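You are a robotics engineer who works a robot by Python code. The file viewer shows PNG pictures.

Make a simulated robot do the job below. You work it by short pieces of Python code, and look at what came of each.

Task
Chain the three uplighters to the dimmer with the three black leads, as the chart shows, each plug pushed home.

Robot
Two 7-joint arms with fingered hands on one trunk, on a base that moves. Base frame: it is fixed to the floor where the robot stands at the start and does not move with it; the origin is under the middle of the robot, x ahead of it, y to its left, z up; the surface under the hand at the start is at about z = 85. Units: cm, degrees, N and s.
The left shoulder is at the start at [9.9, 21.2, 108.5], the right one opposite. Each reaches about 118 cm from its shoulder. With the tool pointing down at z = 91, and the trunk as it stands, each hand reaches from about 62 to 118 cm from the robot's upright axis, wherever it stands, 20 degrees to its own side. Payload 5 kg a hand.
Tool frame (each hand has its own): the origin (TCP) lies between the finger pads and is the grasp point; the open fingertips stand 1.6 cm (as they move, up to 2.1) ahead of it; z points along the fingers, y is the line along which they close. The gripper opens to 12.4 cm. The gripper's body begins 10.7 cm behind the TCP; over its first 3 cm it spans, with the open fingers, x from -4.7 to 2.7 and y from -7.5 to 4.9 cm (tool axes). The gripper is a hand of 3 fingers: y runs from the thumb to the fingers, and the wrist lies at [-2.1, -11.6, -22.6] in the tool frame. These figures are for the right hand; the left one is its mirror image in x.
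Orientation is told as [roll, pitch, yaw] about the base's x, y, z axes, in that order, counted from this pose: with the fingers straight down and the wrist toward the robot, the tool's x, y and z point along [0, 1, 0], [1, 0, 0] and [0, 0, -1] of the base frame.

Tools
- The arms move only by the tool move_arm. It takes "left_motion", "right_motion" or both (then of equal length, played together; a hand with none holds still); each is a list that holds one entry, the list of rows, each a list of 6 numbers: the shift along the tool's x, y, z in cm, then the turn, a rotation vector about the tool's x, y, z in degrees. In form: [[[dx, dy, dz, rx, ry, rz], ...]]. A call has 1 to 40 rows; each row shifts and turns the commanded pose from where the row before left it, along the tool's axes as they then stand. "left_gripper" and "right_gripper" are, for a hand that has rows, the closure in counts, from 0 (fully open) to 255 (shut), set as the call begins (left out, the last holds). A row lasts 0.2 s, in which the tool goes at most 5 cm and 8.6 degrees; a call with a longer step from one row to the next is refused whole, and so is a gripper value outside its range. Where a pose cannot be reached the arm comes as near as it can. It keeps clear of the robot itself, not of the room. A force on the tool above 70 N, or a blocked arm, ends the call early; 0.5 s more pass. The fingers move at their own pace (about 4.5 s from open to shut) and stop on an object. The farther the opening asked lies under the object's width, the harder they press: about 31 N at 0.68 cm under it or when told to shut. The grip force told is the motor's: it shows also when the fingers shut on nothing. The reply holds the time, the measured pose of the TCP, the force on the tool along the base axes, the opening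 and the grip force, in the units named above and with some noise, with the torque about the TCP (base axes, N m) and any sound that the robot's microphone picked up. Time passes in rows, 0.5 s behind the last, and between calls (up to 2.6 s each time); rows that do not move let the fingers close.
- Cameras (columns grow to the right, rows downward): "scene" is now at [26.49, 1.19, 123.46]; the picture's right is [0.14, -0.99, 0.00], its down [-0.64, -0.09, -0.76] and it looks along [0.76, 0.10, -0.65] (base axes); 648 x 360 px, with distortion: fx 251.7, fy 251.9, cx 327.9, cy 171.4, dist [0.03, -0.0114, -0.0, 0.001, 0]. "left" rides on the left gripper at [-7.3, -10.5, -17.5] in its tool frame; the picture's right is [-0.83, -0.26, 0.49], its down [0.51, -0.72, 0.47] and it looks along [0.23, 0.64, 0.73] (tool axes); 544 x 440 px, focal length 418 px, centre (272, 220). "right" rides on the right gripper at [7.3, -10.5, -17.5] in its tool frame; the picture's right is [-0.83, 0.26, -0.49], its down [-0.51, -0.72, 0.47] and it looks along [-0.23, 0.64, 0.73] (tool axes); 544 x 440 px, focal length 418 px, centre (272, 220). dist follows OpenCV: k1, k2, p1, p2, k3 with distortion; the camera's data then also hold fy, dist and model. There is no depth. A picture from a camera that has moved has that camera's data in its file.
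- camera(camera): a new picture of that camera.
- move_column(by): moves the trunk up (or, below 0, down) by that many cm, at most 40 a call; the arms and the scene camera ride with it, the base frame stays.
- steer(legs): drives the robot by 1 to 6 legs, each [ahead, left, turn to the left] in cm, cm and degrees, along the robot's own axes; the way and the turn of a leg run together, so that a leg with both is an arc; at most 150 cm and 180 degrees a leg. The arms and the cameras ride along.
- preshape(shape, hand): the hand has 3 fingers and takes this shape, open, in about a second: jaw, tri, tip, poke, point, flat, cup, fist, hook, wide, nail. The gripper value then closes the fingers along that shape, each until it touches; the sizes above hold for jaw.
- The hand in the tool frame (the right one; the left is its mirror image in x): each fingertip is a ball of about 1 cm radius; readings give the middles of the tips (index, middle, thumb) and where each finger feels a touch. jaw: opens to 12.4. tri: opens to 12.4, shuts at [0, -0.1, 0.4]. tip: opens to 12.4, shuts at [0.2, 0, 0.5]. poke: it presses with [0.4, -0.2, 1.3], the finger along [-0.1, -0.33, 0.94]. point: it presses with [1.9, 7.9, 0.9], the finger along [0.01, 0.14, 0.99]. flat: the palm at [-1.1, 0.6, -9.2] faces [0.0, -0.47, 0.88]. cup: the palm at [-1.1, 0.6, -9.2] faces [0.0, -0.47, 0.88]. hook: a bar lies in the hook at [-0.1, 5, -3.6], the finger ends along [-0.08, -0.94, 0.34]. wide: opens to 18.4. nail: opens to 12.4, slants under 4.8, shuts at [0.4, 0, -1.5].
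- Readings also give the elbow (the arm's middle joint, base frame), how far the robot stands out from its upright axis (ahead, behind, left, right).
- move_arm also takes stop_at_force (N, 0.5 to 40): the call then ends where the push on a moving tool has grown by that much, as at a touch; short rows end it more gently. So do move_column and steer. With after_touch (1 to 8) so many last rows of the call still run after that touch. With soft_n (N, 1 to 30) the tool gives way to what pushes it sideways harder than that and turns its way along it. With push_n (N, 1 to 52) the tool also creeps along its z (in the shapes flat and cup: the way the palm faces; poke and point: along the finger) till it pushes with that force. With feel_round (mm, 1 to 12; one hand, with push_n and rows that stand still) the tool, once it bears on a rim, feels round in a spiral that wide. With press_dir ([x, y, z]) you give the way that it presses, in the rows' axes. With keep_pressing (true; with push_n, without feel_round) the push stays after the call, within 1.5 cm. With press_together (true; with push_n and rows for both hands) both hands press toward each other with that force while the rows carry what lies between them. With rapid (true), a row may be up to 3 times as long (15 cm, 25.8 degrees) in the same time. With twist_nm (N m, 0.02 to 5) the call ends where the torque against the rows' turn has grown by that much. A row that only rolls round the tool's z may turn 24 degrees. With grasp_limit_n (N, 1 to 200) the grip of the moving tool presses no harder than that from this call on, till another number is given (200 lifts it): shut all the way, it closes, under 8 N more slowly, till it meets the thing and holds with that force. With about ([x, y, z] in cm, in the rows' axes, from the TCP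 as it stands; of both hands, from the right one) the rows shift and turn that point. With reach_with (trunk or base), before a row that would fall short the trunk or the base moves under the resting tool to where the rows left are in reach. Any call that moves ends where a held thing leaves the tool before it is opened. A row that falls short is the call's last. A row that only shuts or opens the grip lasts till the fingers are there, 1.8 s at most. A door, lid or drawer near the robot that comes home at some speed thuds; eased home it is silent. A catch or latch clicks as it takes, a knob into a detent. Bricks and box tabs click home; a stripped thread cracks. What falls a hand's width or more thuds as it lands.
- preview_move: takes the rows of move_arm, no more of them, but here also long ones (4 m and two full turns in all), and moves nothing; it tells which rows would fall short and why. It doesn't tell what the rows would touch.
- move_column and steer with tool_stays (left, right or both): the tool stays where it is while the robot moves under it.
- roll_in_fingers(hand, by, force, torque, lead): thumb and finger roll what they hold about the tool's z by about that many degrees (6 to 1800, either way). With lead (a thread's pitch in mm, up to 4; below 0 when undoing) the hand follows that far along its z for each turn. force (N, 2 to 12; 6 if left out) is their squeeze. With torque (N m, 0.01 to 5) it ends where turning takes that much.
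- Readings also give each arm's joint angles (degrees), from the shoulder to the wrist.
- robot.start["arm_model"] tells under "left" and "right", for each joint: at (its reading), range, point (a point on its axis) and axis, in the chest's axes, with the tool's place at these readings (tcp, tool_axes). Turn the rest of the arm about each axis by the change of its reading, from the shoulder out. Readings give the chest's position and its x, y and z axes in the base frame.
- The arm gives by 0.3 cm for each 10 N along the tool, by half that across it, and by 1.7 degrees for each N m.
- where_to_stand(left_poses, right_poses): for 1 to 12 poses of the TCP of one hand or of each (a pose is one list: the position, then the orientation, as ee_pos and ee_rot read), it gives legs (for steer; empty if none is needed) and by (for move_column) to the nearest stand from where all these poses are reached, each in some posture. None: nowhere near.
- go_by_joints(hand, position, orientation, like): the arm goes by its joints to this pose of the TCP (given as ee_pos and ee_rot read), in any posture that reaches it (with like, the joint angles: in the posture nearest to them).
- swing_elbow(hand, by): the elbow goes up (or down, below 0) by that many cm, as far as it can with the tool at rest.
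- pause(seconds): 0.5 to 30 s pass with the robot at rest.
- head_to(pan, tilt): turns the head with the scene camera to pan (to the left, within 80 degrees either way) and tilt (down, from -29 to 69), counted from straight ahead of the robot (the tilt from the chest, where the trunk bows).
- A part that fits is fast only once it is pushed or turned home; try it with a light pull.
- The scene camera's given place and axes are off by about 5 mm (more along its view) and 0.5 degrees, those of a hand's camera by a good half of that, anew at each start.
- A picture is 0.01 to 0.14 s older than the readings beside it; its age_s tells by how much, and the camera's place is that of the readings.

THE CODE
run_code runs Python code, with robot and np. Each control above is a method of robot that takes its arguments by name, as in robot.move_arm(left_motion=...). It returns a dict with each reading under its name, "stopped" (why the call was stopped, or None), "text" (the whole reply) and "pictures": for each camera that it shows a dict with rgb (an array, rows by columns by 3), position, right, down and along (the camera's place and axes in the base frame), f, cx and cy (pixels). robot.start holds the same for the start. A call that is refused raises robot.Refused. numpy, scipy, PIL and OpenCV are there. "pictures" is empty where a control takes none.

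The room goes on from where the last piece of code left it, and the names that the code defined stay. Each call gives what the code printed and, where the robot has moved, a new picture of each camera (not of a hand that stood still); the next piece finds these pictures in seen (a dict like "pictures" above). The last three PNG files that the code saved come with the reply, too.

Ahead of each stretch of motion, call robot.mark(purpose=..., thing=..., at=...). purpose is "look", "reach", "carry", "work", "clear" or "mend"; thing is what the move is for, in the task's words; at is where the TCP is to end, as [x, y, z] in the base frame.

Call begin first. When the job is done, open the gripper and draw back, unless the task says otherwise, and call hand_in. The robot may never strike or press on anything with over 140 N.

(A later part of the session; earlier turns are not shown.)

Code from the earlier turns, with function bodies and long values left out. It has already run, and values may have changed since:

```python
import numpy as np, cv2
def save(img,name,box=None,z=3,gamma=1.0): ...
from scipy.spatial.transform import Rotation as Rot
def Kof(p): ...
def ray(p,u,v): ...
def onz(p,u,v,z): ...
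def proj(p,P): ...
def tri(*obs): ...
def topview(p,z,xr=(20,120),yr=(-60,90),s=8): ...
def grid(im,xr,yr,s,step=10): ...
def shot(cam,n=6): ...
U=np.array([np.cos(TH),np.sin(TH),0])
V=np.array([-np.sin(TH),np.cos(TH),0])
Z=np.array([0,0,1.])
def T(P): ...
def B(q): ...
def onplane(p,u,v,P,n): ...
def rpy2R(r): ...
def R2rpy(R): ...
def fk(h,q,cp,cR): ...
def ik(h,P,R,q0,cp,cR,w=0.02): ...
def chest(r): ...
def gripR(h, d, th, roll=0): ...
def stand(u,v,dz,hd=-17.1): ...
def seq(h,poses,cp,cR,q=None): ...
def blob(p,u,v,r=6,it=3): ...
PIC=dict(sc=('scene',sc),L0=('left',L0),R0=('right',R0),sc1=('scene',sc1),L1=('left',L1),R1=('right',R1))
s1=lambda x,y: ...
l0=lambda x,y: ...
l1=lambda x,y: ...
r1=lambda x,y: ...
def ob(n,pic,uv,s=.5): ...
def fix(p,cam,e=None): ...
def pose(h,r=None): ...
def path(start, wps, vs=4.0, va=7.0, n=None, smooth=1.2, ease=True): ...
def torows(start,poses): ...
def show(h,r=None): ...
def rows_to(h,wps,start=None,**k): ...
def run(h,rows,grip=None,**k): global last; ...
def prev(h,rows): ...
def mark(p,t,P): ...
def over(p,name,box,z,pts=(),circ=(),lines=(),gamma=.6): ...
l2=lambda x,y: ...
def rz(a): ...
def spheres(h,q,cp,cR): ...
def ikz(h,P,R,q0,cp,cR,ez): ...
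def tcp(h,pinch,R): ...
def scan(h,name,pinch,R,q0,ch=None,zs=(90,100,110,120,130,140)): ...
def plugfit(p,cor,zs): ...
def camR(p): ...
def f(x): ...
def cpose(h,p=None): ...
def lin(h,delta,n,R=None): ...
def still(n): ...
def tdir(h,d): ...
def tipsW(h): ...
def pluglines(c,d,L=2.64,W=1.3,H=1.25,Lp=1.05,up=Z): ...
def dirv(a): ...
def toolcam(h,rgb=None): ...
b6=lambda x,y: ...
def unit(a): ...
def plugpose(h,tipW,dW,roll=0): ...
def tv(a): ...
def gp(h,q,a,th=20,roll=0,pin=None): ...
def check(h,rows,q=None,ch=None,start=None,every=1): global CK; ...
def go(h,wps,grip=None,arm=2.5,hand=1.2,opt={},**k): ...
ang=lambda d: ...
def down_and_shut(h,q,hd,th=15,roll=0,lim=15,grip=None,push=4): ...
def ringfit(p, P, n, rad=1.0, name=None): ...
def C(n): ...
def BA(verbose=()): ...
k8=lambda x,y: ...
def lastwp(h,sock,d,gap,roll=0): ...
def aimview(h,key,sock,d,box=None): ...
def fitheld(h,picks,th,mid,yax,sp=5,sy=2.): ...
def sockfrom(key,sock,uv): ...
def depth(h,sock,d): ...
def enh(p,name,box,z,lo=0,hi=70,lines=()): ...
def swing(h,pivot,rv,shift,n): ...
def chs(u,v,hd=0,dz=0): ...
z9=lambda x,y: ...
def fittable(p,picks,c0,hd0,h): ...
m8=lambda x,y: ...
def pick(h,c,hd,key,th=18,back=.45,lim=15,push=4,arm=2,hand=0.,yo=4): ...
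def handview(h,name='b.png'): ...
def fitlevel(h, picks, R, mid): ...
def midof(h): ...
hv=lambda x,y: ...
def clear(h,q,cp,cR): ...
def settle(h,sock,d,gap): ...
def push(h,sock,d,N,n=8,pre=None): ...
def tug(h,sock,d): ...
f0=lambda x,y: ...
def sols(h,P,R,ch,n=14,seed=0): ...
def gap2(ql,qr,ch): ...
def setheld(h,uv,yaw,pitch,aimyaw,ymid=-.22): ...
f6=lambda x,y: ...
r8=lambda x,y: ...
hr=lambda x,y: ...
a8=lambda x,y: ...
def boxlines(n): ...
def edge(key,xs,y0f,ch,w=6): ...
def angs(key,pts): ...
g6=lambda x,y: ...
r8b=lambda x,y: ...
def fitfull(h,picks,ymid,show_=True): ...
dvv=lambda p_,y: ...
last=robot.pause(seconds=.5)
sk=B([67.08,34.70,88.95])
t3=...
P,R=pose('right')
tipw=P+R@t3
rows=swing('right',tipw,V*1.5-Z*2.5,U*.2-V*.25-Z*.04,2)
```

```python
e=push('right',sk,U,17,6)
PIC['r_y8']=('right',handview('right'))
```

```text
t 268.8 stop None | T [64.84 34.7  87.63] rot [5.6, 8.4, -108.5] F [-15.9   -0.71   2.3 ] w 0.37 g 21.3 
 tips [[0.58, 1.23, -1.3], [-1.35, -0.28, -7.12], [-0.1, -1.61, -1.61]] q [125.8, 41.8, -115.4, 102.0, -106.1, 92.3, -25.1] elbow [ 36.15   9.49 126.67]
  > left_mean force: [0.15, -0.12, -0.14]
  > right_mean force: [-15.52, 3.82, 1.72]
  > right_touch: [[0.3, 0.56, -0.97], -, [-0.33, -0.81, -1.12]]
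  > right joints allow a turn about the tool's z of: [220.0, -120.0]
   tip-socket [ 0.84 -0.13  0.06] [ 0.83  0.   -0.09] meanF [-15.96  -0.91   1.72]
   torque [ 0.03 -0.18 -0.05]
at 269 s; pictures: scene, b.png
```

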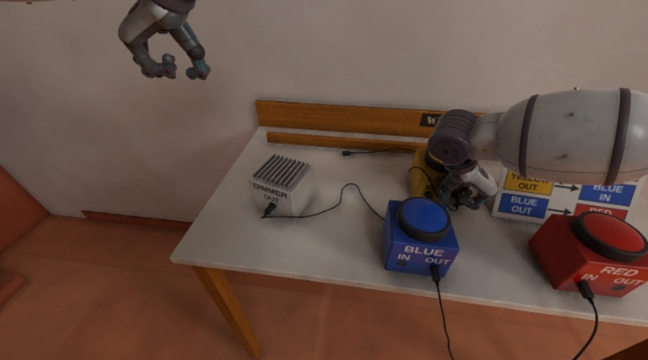

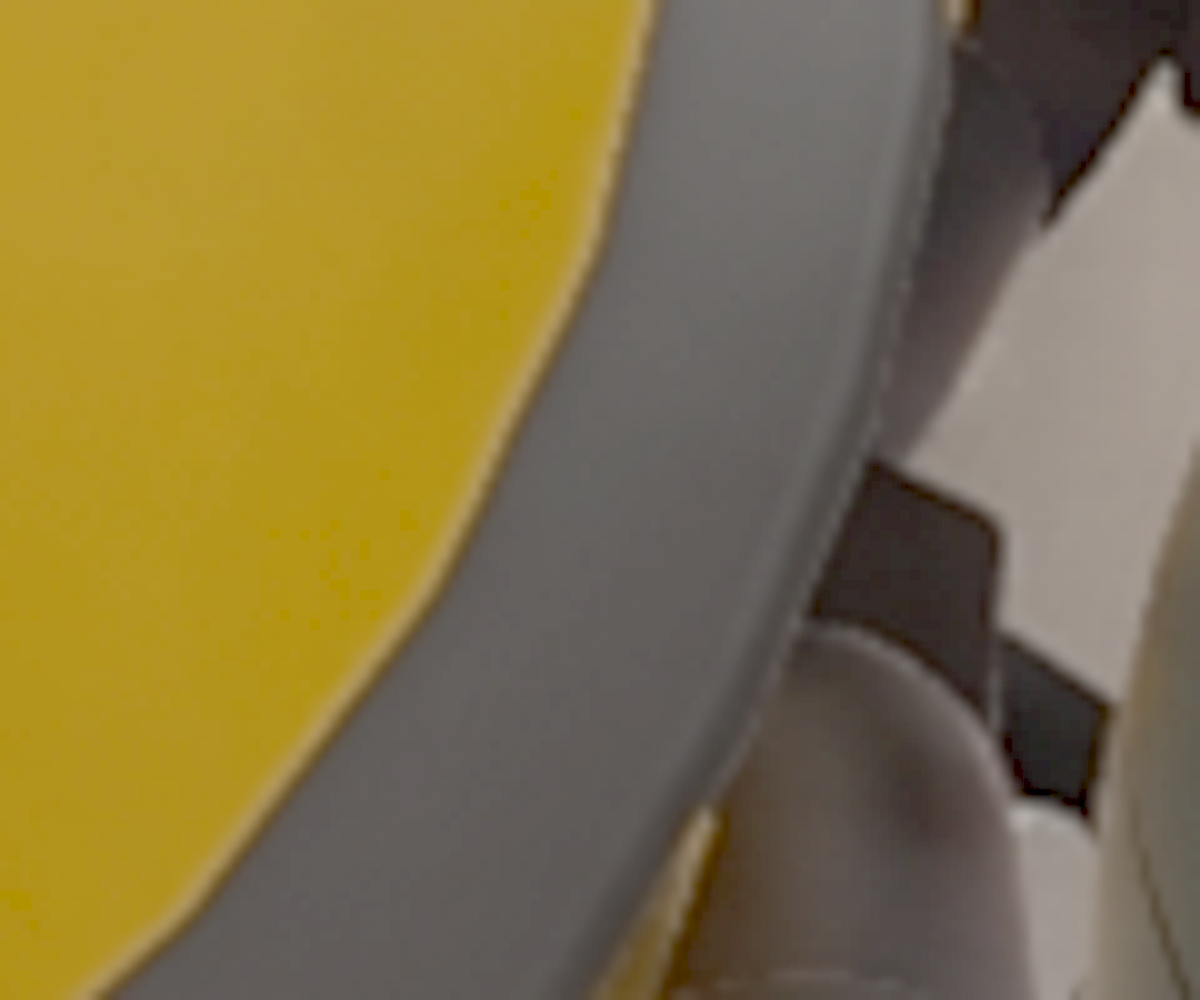

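```python
over(C('r_y8'),'a.png',(260,110,350,330),6,gamma=.4)
over(C('r_rin4'),'b.png',(230,20,330,330),4,gamma=.4)
for k,uv in(('r_rin4',hr(947,413)),('r_rin3',hr(965,400)),('r_rin2',hr(980,393)),('r_y4',hr(936,510)),('r_y5',hr(945,505)),('r_y6',hr(960,508)),('r_y7',hr(998,515)),('r_y8',hr(1005,522))):
    print(k,T(onz(C(k),*uv,89.57 if 'rin' in k else 89.5)),T(C(k)['position']))
```

```text
r_rin4 [42.51 15.21 89.57] [ 45.81  25.86 105.93]
r_rin3 [42.08 14.92 89.57] [ 45.47  25.62 105.92]
r_rin2 [41.78 14.99 89.57] [ 45.18  25.64 105.73]
r_y4 [63.05 34.4  89.5 ] [ 68.32  42.6  106.62]
r_y5 [63.76 34.02 89.5 ] [ 69.9   42.08 106.66]
r_y6 [63.85 34.02 89.5 ] [ 70.07  42.04 106.59]
r_y7 [64.06 33.86 89.5 ] [ 70.51  42.05 106.71]
r_y8 [64.   33.93 89.5 ] [ 70.45  42.06 106.65]
at 269 s; pictures: a.png, b.png
```

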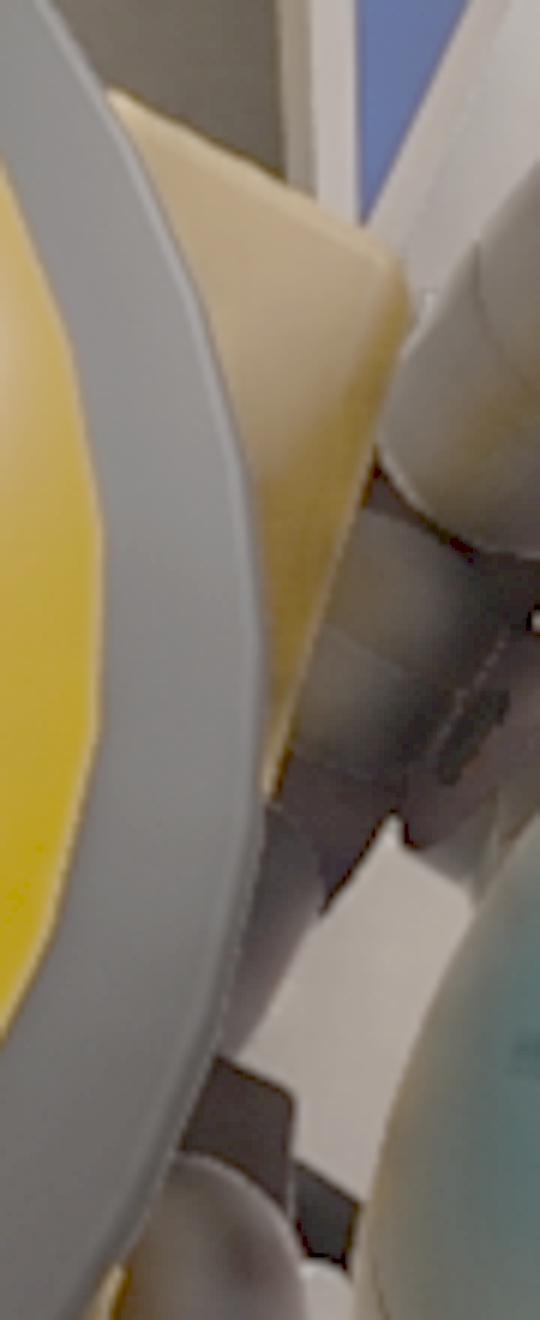

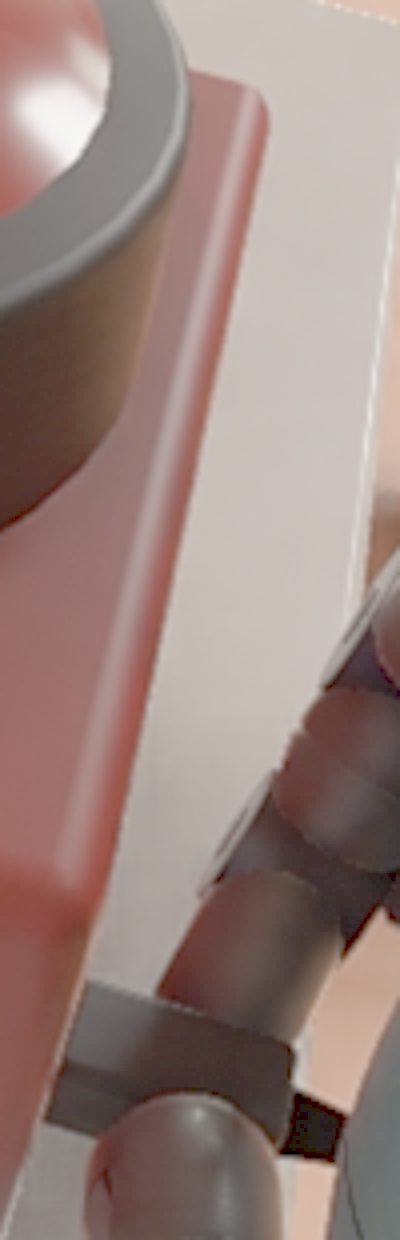

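```python
print(T(onz(C('r_y8'),260+342/6,110+560/6,95.8)),T(onz(C('r_y8'),260+290/6,110+740/6,95.8)),T(onz(C('r_y8'),260+118/6,110+1290/6,95.8)))
print(T(onz(C('r_rin4'),230+200/4,20+410/4,95.8)),T(onz(C('r_rin4'),230+140/4,20+730/4,95.8)),T(onz(C('r_rin4'),*hr(375,440),89)))
print('y4',T(onz(C('r_y4'),*hr(262,290),95.8)),'y5',T(onz(C('r_y5'),*hr(640,350),95.8)),'y6',T(onz(C('r_y6'),*hr(722,390),95.8)),'y7',T(onz(C('r_y7'),*hr(670,880),95.8)))
print('rin2',T(onz(C('r_rin2'),*hr(172,405),89)),'rin3',T(onz(C('r_rin3'),*hr(238,405),89)))
```

```text
[66.96 33.85 95.8 ] [66.94 35.07 95.8 ] [66.96 38.22 95.8 ]
[45.44 12.31 95.8 ] [45.35 16.64 95.8 ] [45.07 15.72 89.  ]
y4 [67.07 37.76 95.8 ] y5 [67.05 36.95 95.8 ] y6 [66.95 36.96 95.8 ] y7 [67.07 38.3  95.8 ]
rin2 [45.4  15.69 89.  ] rin3 [45.38 15.49 89.  ]
at 269 s; pictures: none, as the robot has not moved
```

```python
e=push('right',sk,U,17,6,pre=Z*.16-V*.03)
PIC['r_y9']=('right',handview('right'))
```

```text
t 270.6 stop None | T [65.11 34.56 87.84] rot [5.6, 8.3, -108.5] F [-16.26  -2.59   0.  ] w 0.37 g 22.1 
 tips [[0.58, 1.23, -1.3], [-1.35, -0.28, -7.12], [-0.1, -1.61, -1.61]] q [125.8, 41.7, -115.3, 101.9, -106.0, 92.4, -25.2] elbow [ 36.15   9.49 126.67]
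  > left_mean force: [0.04, -0.15, 0.02]
  > right_mean force: [-15.45, 3.62, 0.63]
  > right_touch: [[0.3, 0.49, -0.93], -, [-0.35, -0.87, -1.1]]
  > right joints allow a turn about the tool's z of: [220.0, -120.0]
   tip-socket [ 1.1  -0.17  0.11] [ 1.09 -0.14  0.12] meanF [-15.83  -1.08   0.63]
   torque [ 0.06 -0.17 -0.05]
at 271 s; pictures: scene, b.png
```

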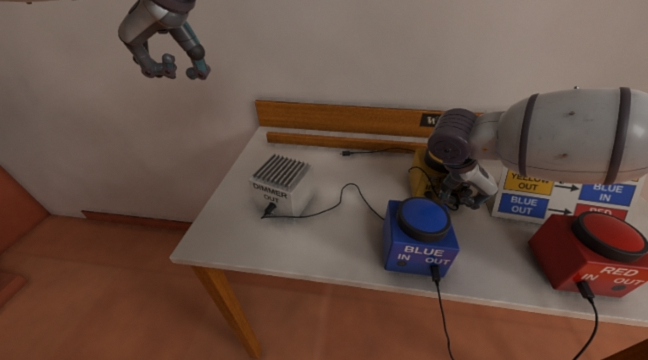

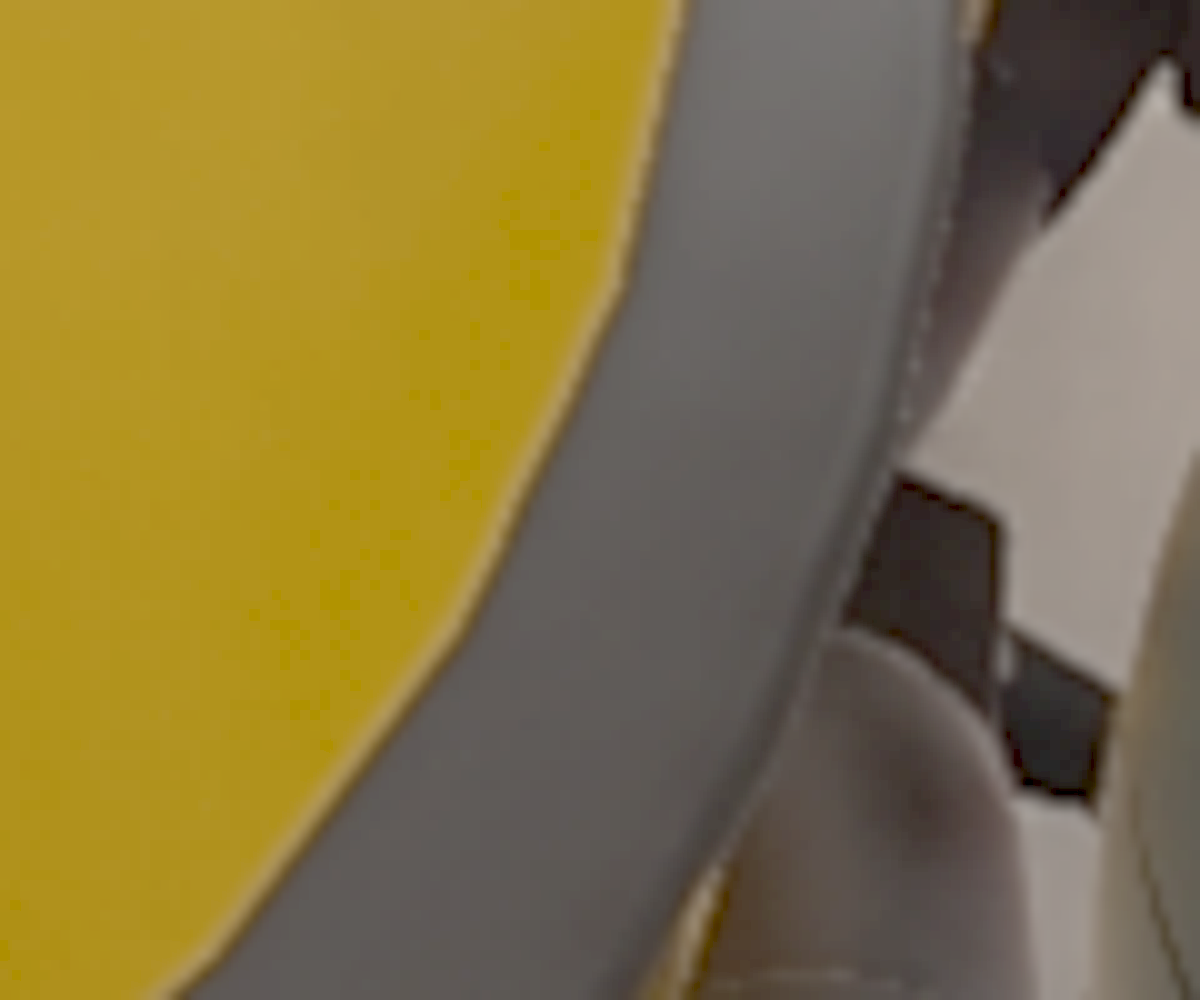

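```python
pc=C('r_y3')
for uv in((583,676),(325,570),(530,815),(252,712)):print(uv,T(onz(pc,40+uv[0]/4,230+uv[1]/4,89.57)))
print('face',T(onz(pc,159+222/8,215+260/8,88.95)))
pc=C('r_y9');print(T(onz(pc,*hr(1007,516),89.55)),T(onz(pc,*hr(705,930),95.8)))
over(C('r_y9'),'a.png',(230,280,370,440),7,gamma=.35)
PIC['s34']=('scene',shot('scene',16))
over(C('s34'),'b.png',(405,160,505,225),13,gamma=.55,pts=[sk,sk-U*2.6])
print(last['text'])
```

```text
(583, 676) [64.3  40.61 89.57]
(325, 570) [66.94 40.67 89.57]
(530, 815) [64.23 41.85 89.57]
(252, 712) [66.92 41.98 89.57]
face [67.08 34.63 88.95]
[64.24 33.86 89.55] [67.16 38.38 95.8 ]
t: 270.6
left_ee_pos: [86.11, 75.46, 119.99]
left_ee_rot: [-17.4, 0.2, 78.1]
left_ft_force: [-0.1, -0.1, -0.4]
left_mean force: [0.04, -0.15, 0.02]
left_wrist_torque: [0.03, 0.0, 0.01]
left_gripper_width: 2.42
left_grasp_force: 0.0
left_shape: nail
left_fingertips: [[-0.49, 2.15, -1.46], [1.3, -0.57, -5.71], [-0.35, -2.3, -1.6]]
left_joint angles: [161.2, 53.1, -121.9, 113.1, -99.1, 107.8, -30.9]
left_elbow: [56.61, 106.3, 142.94]
right_ee_pos: [72.39, 13.89, 87.84]
right_ee_rot: [5.6, 8.3, -108.5]
right_ft_force: [-16.3, 2.3, 0.0]
right_mean force: [-15.45, 3.62, 0.63]
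right_wrist_torque: [0.01, -0.18, -0.05]
right_gripper_width: 0.37
right_grasp_force: 22.1
right_shape: nail
right_fingertips: [[0.58, 1.23, -1.3], [-1.35, -0.28, -7.12], [-0.1, -1.61, -1.61]]
right_touch: [[0.3, 0.49, -0.93], -, [-0.35, -0.87, -1.1]]
right_joint angles: [125.8, 41.7, -115.3, 101.9, -106.0, 92.4, -25.2]
right_elbow: [37.34, -1.56, 126.67]
right joints allow a turn about the tool's z of: [220.0, -120.0]
trunk travel left (down, up): [-42.5, 13.9]
robot x, y, heading: [9.59, 60.2, -17.4]
stands out: [81.1, 26.3, 66.9, 59.8]
chest position: [14.72, 58.72, 123.97]
chest axes: [[0.8449, -0.2634, -0.4656], [0.2977, 0.9547, 0.0001], [0.4444, -0.1387, 0.885]]
head pan, tilt: [7.8, 40.3]
at 271 s; pictures: a.png, b.png
```

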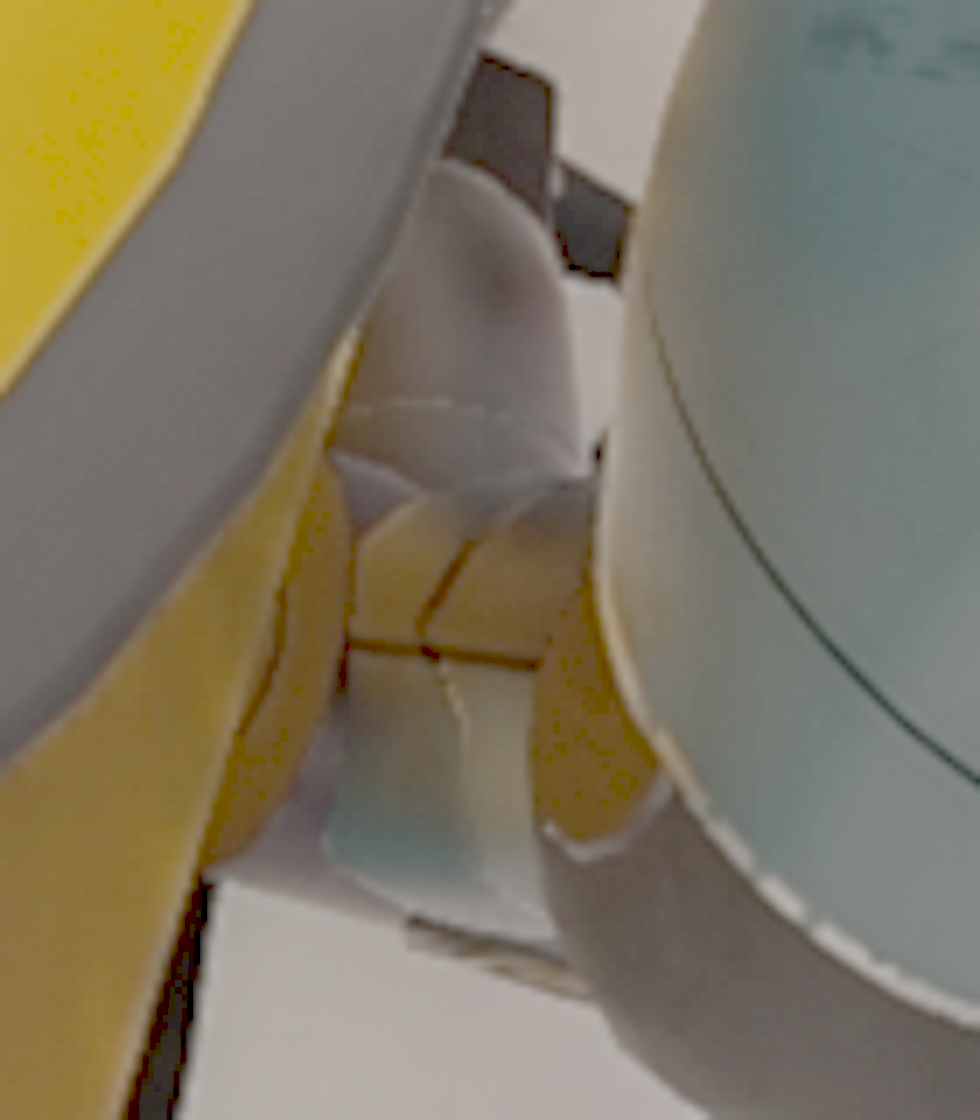

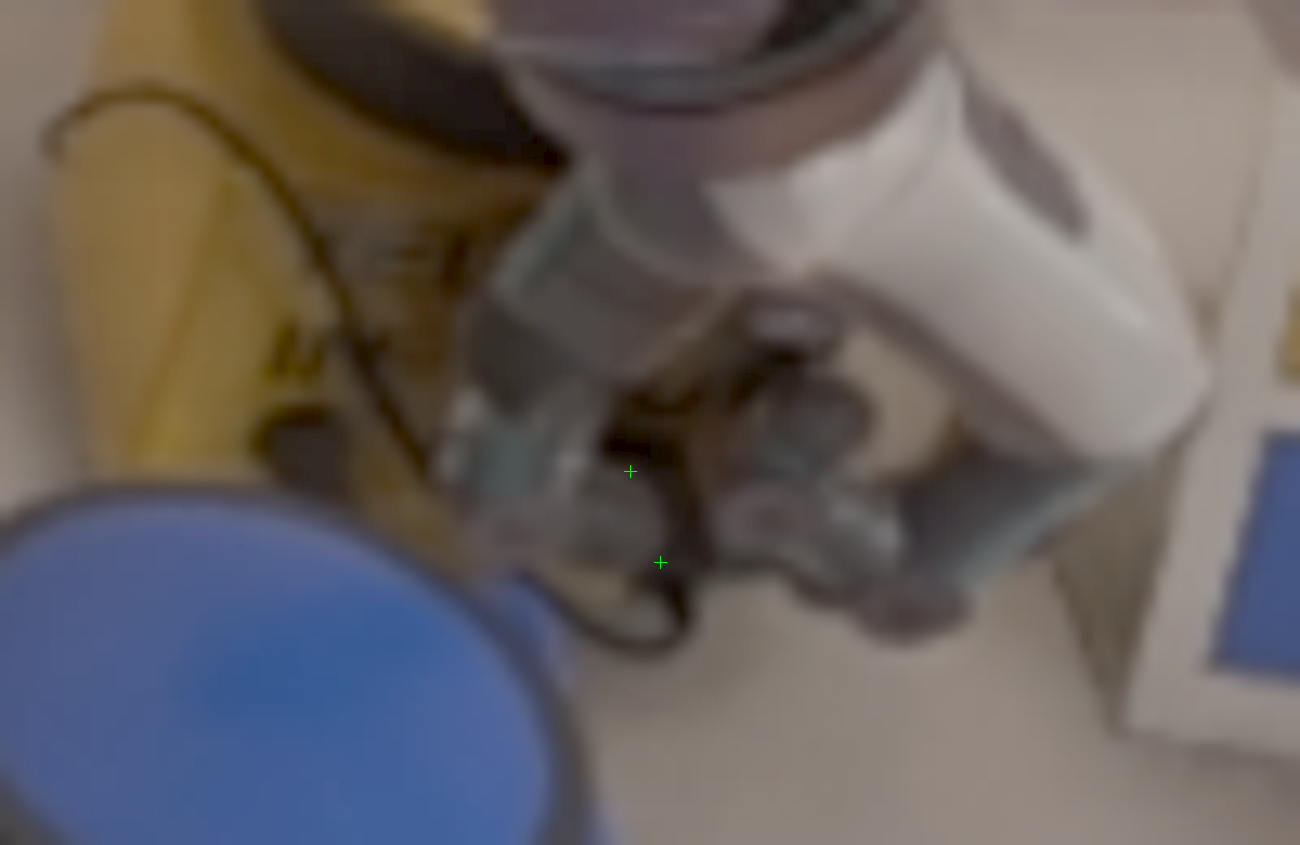

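```python
P,R=pose('right');piv=P+R@np.array([.3,-.2,-.98])
rows=swing('right',piv,-U*6,V*.1,4)+still(5)
run('right',rows,push_n=18,press_dir=tdir('right',U));e=depth('right',sk,U);print(T(last['right_wrist_torque']))
PIC['r_y10']=('right',handview('right'))
```

```text
t 272.7 stop None | T [65.21 34.68 87.82] rot [5.7, 2.4, -108.9] F [-16.14  -1.62   3.6 ] w 0.37 g 22.0 
 tips [[0.46, 1.31, -1.29], [-1.35, -0.28, -7.12], [-0.1, -1.61, -1.61]] q [126.1, 38.5, -116.8, 100.6, -107.2, 96.5, -23.6] elbow [ 37.54  11.88 127.21]
  > left_mean force: [0.06, 0.13, -0.38]
  > right_mean force: [-16.02, 3.57, 3.2]
  > right_touch: [[0.3, 0.59, -1.01], -, [-0.37, -0.75, -0.93]]
  > right joints allow a turn about the tool's z of: [220.0, -120.0]
  > heard: snap
   tip-socket [ 1.42 -0.05  0.23] [1.19 0.08 0.09] meanF [-16.36  -1.3    3.2 ]
[ 0.13 -0.19 -0.1 ]
at 273 s; pictures: scene, right, b.png
```

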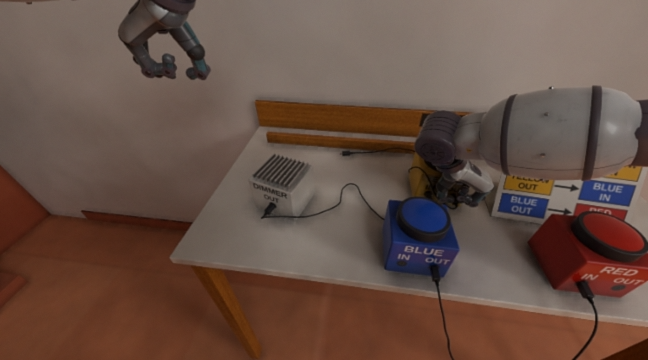

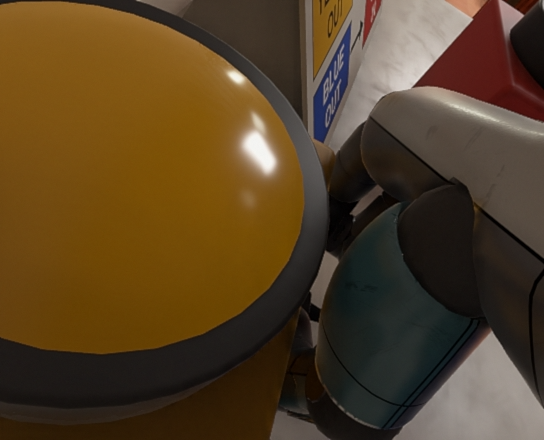

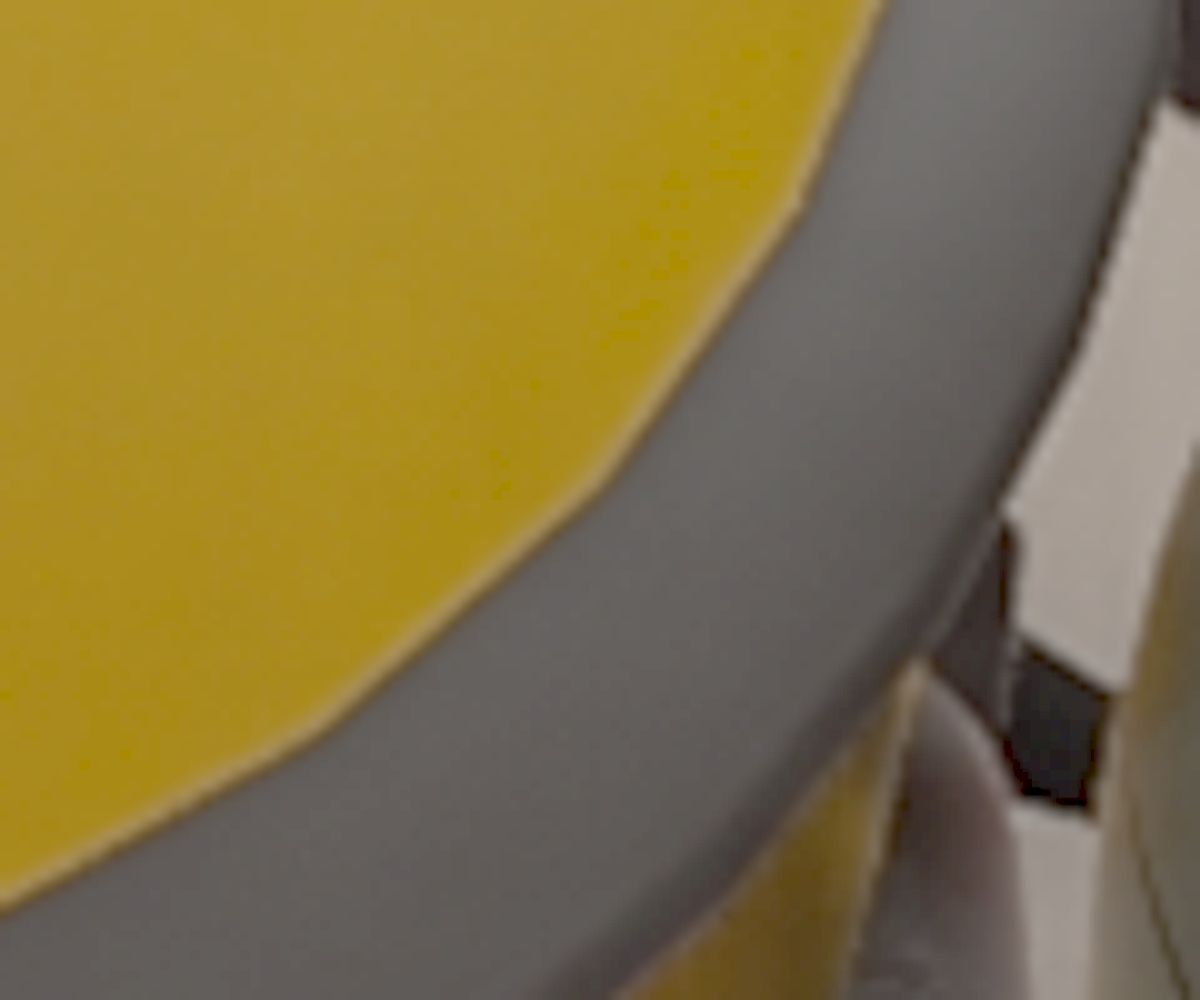

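```python
pc=C('r_y10');print(T(onz(pc,*hr(1022,522),89.55)),T(onz(pc,*hr(895,830),95.8)))
e,F=tug('right',sk,U);print(e,F,T(last['right_wrist_torque']))
PIC['r_y11']=('right',handview('right'))
```

```text
[64.41 33.92 89.55] [67.14 38.78 95.8 ]
t 274.4 stop None | T [65.07 34.75 87.82] rot [5.7, 2.4, -108.8] F [ 4.83 -0.4   1.6 ] w 0.36 g 21.3 
 tips [[0.6, 1.17, -1.35], [-1.35, -0.28, -7.12], [0.19, -1.64, -1.55]] q [126.1, 38.8, -116.7, 101.4, -107.4, 96.7, -23.2] elbow [ 37.54  11.63 127.05]
  > left_mean force: [-0.01, -0.15, 0.24]
  > right_mean force: [4.09, -2.22, 2.3]
  > right_touch: [[0.42, 0.45, -1.14], -, [-0.06, -0.93, -1.1]]
  > right joints allow a turn about the tool's z of: [220.0, -120.0]
   tip-socket [1.06 0.09 0.18] [1.05 0.16 0.09] meanF [ 4.56 -0.92  2.3 ]
[1.06 0.12 0.13] 4.561962952540885 [ 0.09  0.05 -0.03]
at 274 s; pictures: scene, b.png
```

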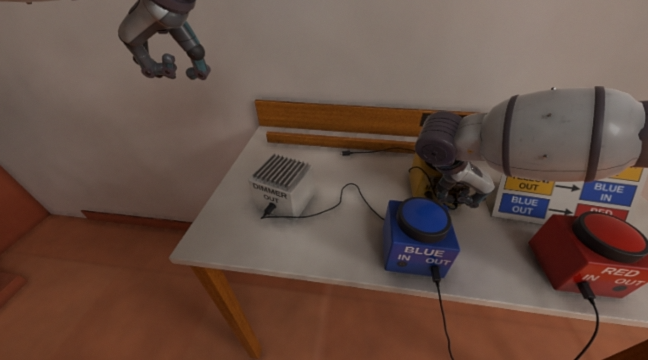

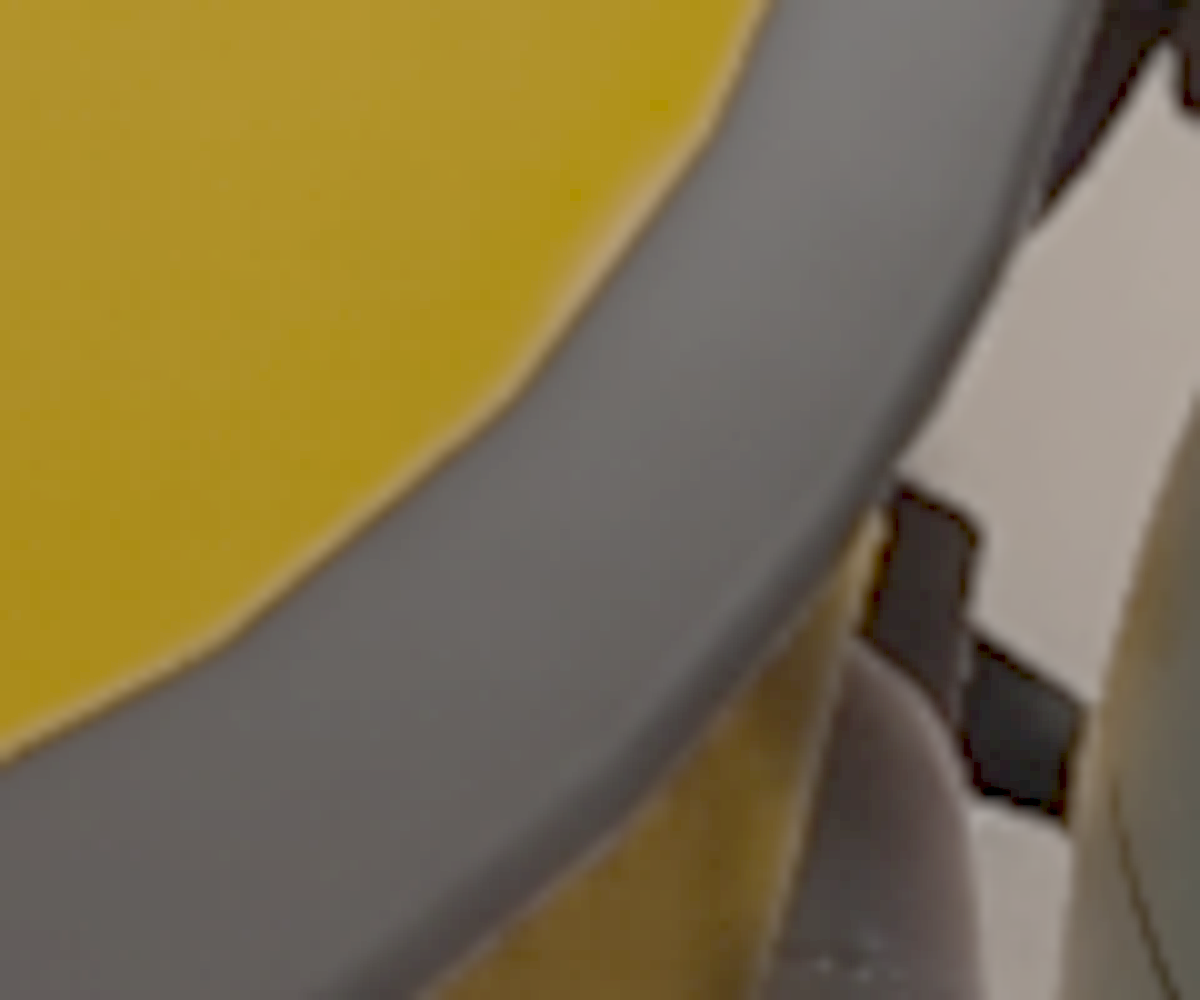

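```python
pc=C('r_y11');print(T(onz(pc,*hr(982,522),89.55)),T(onz(pc,*hr(820,740),95.8)))
p1,hd1=fittable(C('r_p2b'),{'tip':r8b(455,68),(1,-1,-1):r8b(560,210),(1,-1,1):r8b(587,108)},B([87.5,65,85.64]),90,'right')
print('rail',T(onz(C('r_p2'),150+300/4,100+353/4,85)),'p1 scene',T(onz(C('s33'),330+112/7,115+266/7,85.64)))
P,R=pose('right')
R1=Rot.from_rotvec(np.radians(U*5-V*3)).as_matrix()@R
wA=[(P-U*.9+Z*2.5-V*.2,R1,1.3),(P-U*1.8+Z*9-V*.3,R1,3),gp('right',[64,36,106],0,14,3)]
wB=[gp('right',[76,52,107],0,19),gp('right',[87.5,63.5,100],0,19),gp('right',[89.0,64.5,92],0,19)+(3,)]
rows=still(2)+rows_to('right',wA+wB);qe=check('right',rows);print(robot.preview_move(right_motion=[rows])['text'])
rows2=still(2)+rows_to('right',wA+wB+[gp('right',[90,64.5,86.4],0,19),gp('right',[84.5,64.5,86.4],-10,19)],ease=False);check('right',rows2);print(robot.preview_move(right_motion=[rows2])['text'])
print(gap2(np.array(last['left_joint angles']),qe,chest(last)))
```

```text
[64.27 34.18 89.55] [67.06 38.78 95.8 ]
plug [87.91 64.82 85.64] 94.9 [-0.1 -0.1 -0.3  0.5  0.4 -0.4]
rail [91.71 68.96 85.  ] p1 scene [87.68 65.76 85.64]
check 23 (5.4, 'w7', 'bring', 0) (0.4, 'hand0', 'yellow', 0) err 0.02 [ 117.   -8. -113.   36. -110.   91.  -37.] [ 46.  49. 121.]
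every row is in reach
right fingertips at the last pose, as now bent (base frame): [[103.5, 34.3, 91.8], [100.4, 36.8, 96.6], [103.8, 37.2, 91.9]]
check 24 (4.5, 'wrist', 'dimmer', 23) (0.4, 'hand0', 'yellow', 0) err 0.04 [ 113.   -8. -113.   39. -109.   96.  -24.] [ 45.  49. 118.]
every row is in reach
right fingertips at the last pose, as now bent (base frame): [[98.9, 35.7, 86.1], [96.3, 38.7, 91.0], [99.8, 38.4, 86.3]]
(20.1, 'hand5', 'fore')
at 274 s; pictures: scene
```

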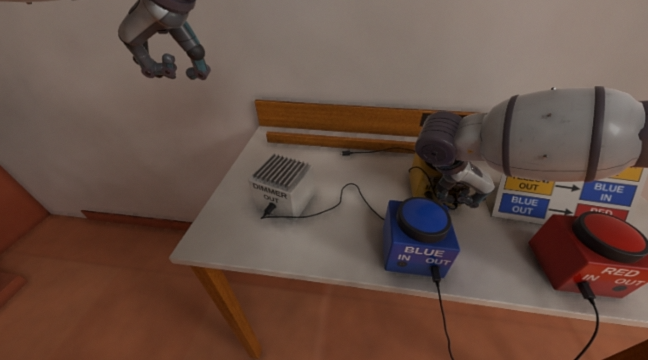

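```python
mark('clear','third black lead',wA[-1][0])
rows=still(2)+rows_to('right',wA);check('right',rows)
run('right',rows,208)
PIC['s35']=('scene',shot('scene',8))
over(C('s35'),'a.png',(330,115,520,235),7,gamma=.7)
PIC['r35']=('right',shot('right',8))
over(C('r35'),'b.png',(100,240,400,440),4,gamma=.5)
```

```text
check 11 (5.4, 'w7', 'bring', 0) (0.4, 'hand0', 'yellow', 0) err 0.0 [ 138.   43. -112.  111. -104.  104.  -22.] [ 34.   9. 135.]
t 278.1 stop None | T [ 63.73  35.75 104.26] rot [13.9, 3.1, -106.6] F [-0.03  0.1   0.7 ] w 2.45 g 0.1 
 tips [[0.49, 2.22, -1.5], [-1.37, -0.38, -5.67], [0.36, -2.16, -1.65]] q [137.6, 43.4, -111.0, 111.3, -104.9, 104.1, -22.2] elbow [ 33.86   8.61 134.24]
  > right joints allow a turn about the tool's z of: [210.0, -130.0]
at 278 s; pictures: scene, right, a.png, b.png
```

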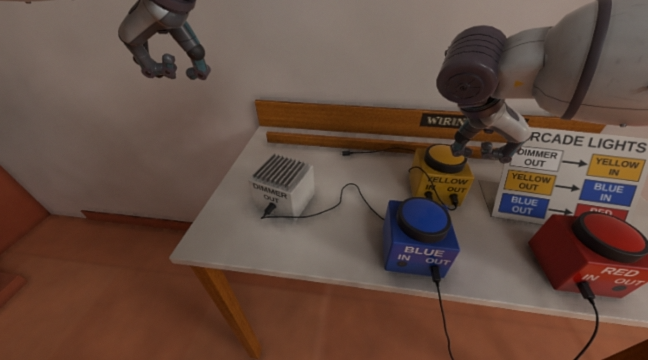

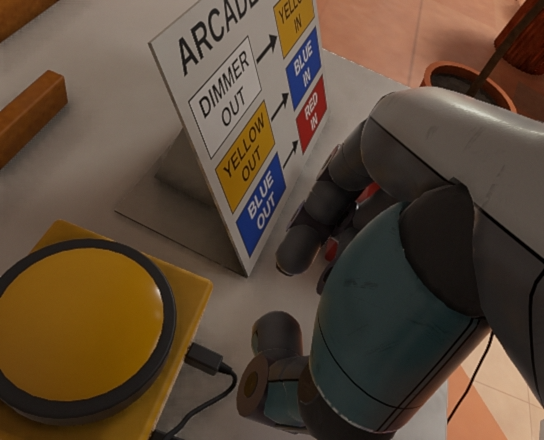

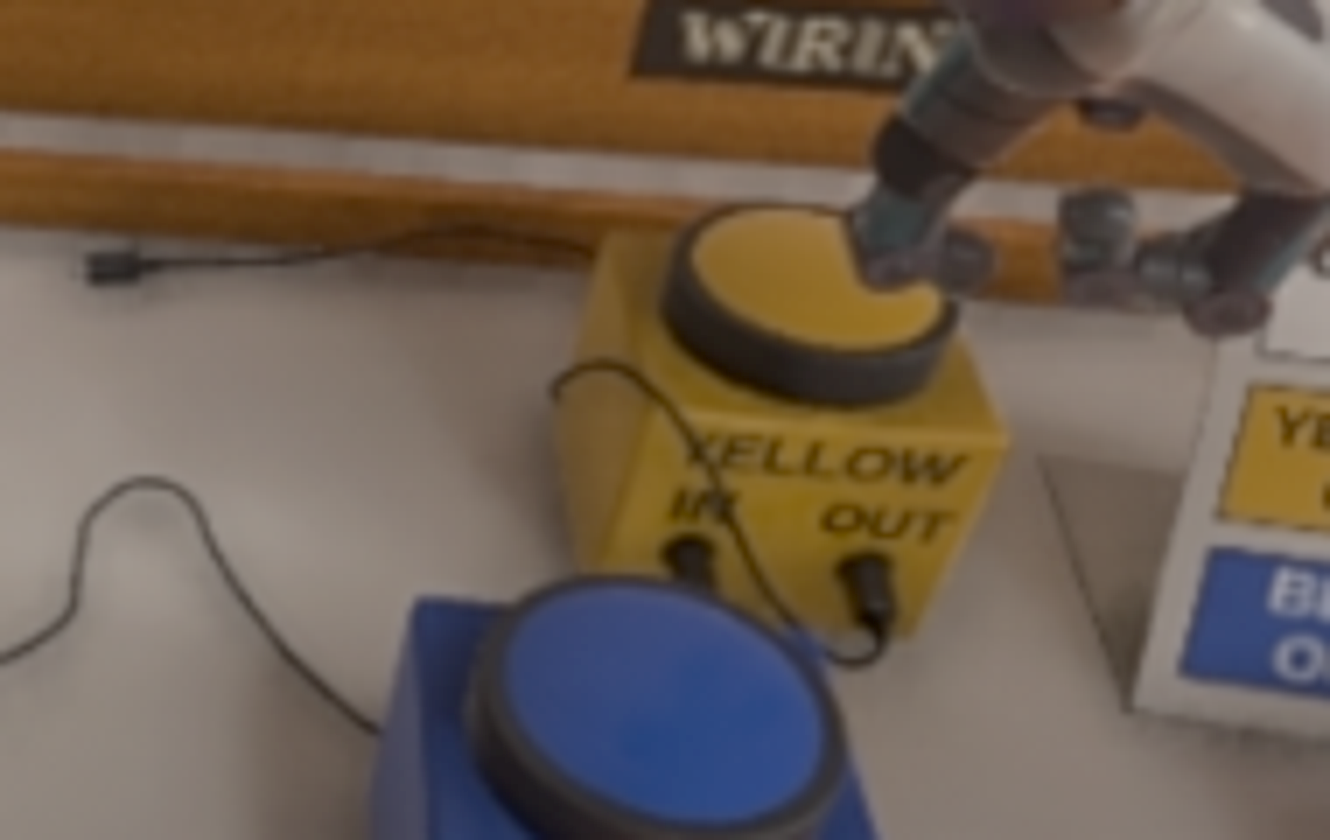

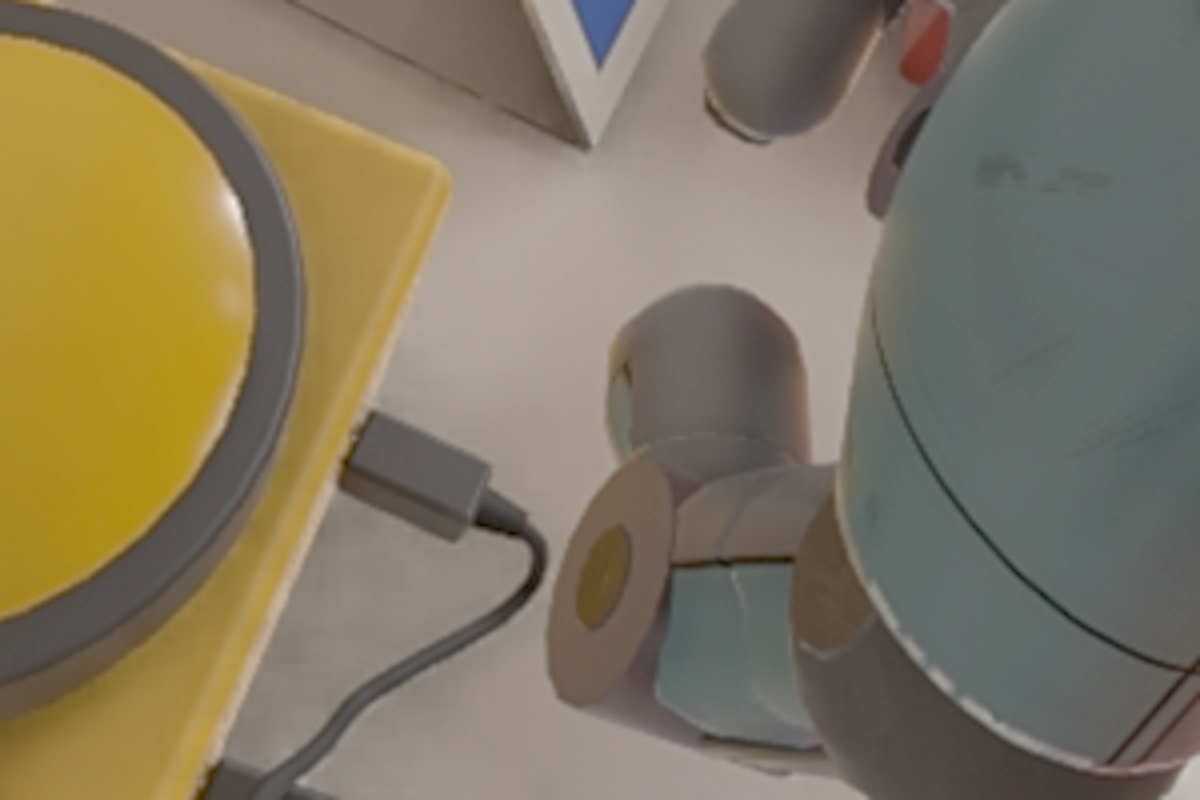

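```python
mark('reach','third black lead',gp('right',[90,65,86.4],0,19)[0])
go('right',[gp('right',[76,52,107],0,19),gp('right',[87.5,64,99],0,19),gp('right',[89.0,65.0,91.5],0,19)+(3,)],grip=235)
PIC['r36']=('right',shot('right',8))
over(C('r36'),'b.png',(100,180,400,440),4,gamma=.5,lines=pluglines(p1,tv(90))+boxlines('rail'))
print(T(tipsW('right')))
```

```text
check 15 (9.7, 'fore', 'dimmer', 14) (3.3, 'hand0', 'rail', 14) err 0.02 [ 116.   -9. -113.   35. -111.   91.  -37.] [ 45.  50. 120.]
t 281.6 stop None | T [89.21 64.94 90.04] rot [19.0, 0.0, -107.2] F [-0.24 -0.6   0.2 ] w 1.01 g 0.0 
 tips [[0.63, 1.48, -1.5], [-1.37, -0.38, -5.67], [0.32, -1.52, -1.61]] q [112.1, -9.0, -99.6, 32.9, -124.3, 94.7, -39.8] elbow [ 45.05  50.05 117.65]
  > right joints allow a turn about the tool's z of: [10.0, -130.0]
[[89.3  63.37 91.88]
 [86.06 65.24 95.17]
 [88.99 66.37 91.88]]
at 282 s; pictures: scene, right, b.png
```

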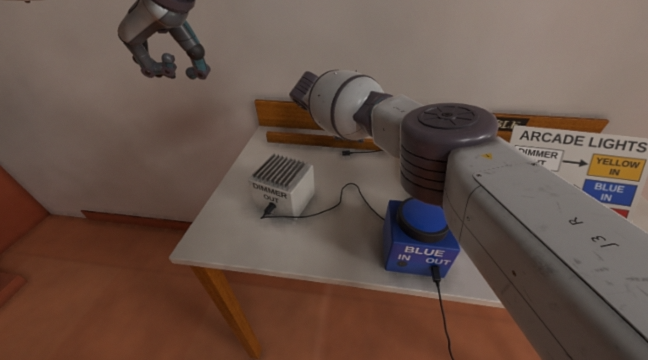

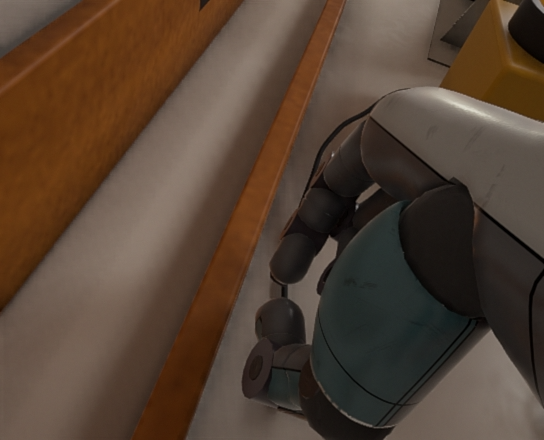

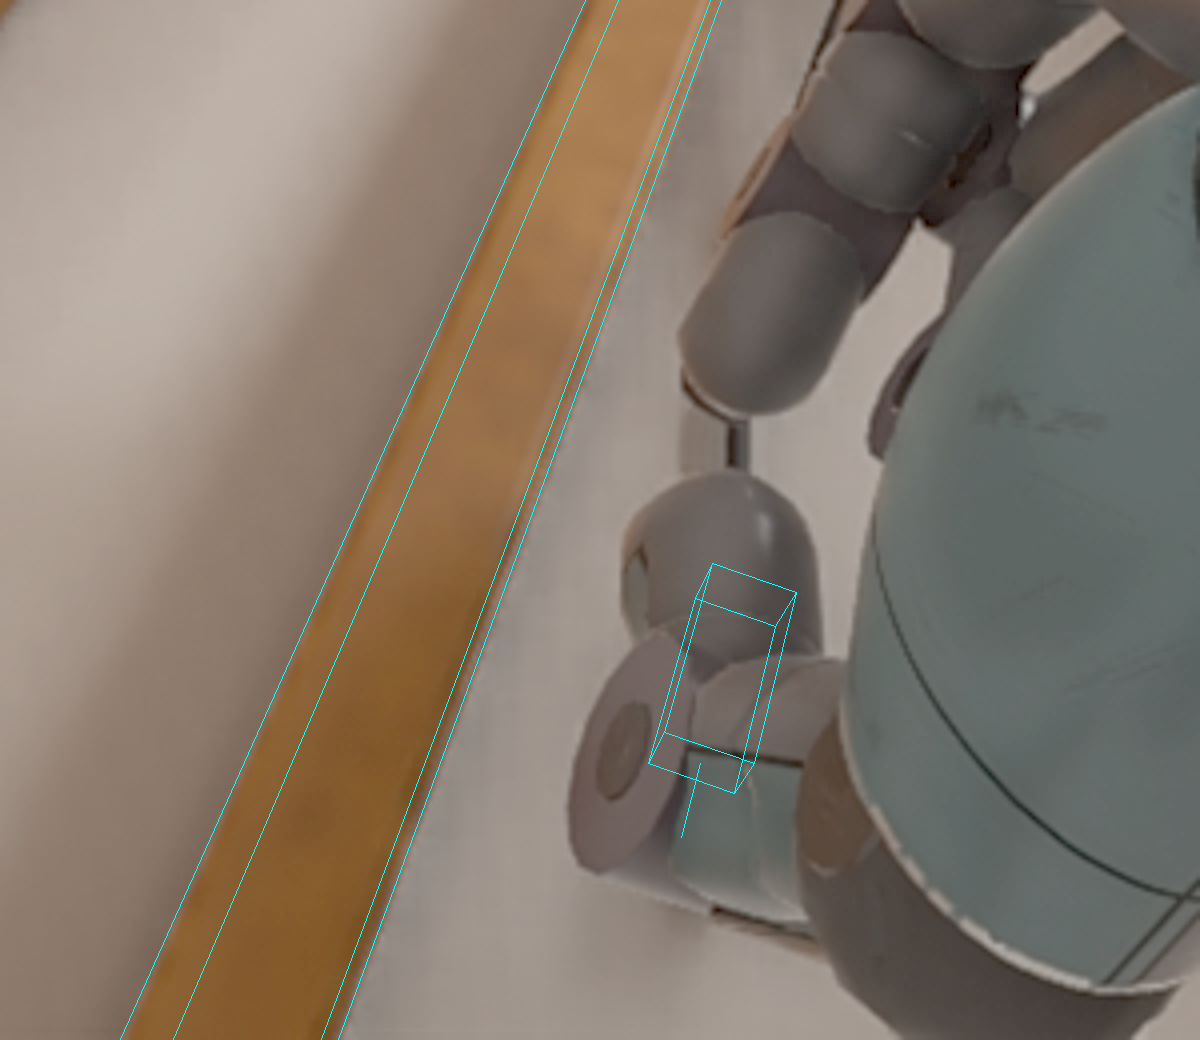

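```python
print(T(onz(C('r36'),100+738/4,180+445/4,85.6)),T(onz(C('r36'),100+480/4,180+645/4,89.1)))
go('right',[gp('right',[89.8,65,88.6],0,19)+(1.5,),gp('right',[89.85,65,86.55],0,19)+(.8,)],hand=0.,ease=False,opt=dict(stop_at_force=6))
print(T(tipsW('right')));handview('right');
```

```text
[88.6  61.05 85.6 ] [91.23 67.   89.1 ]
check 5 (4.6, 'fore', 'dimmer', 4) (0.2, 'hand0', 'rail', 4) err 0.02 [ 108.  -13. -101.   24. -126.   89.  -42.] [ 44.  53. 115.]
t 284.1 stop None | T [90.04 64.83 84.95] rot [18.9, 0.0, -107.3] F [ 0.07  0.12 -0.5 ] w 1.01 g 0.1 
 tips [[0.63, 1.48, -1.5], [-1.37, -0.38, -5.67], [0.32, -1.52, -1.61]] q [108.0, -13.9, -101.1, 21.7, -125.2, 89.0, -42.8] elbow [ 43.82  54.11 114.32]
  > right joints allow a turn about the tool's z of: [0.0, -140.0]
[[90.2  63.3  86.6 ]
 [86.96 65.17 89.89]
 [89.88 66.3  86.6 ]]
at 284 s; pictures: scene, right, b.png
```

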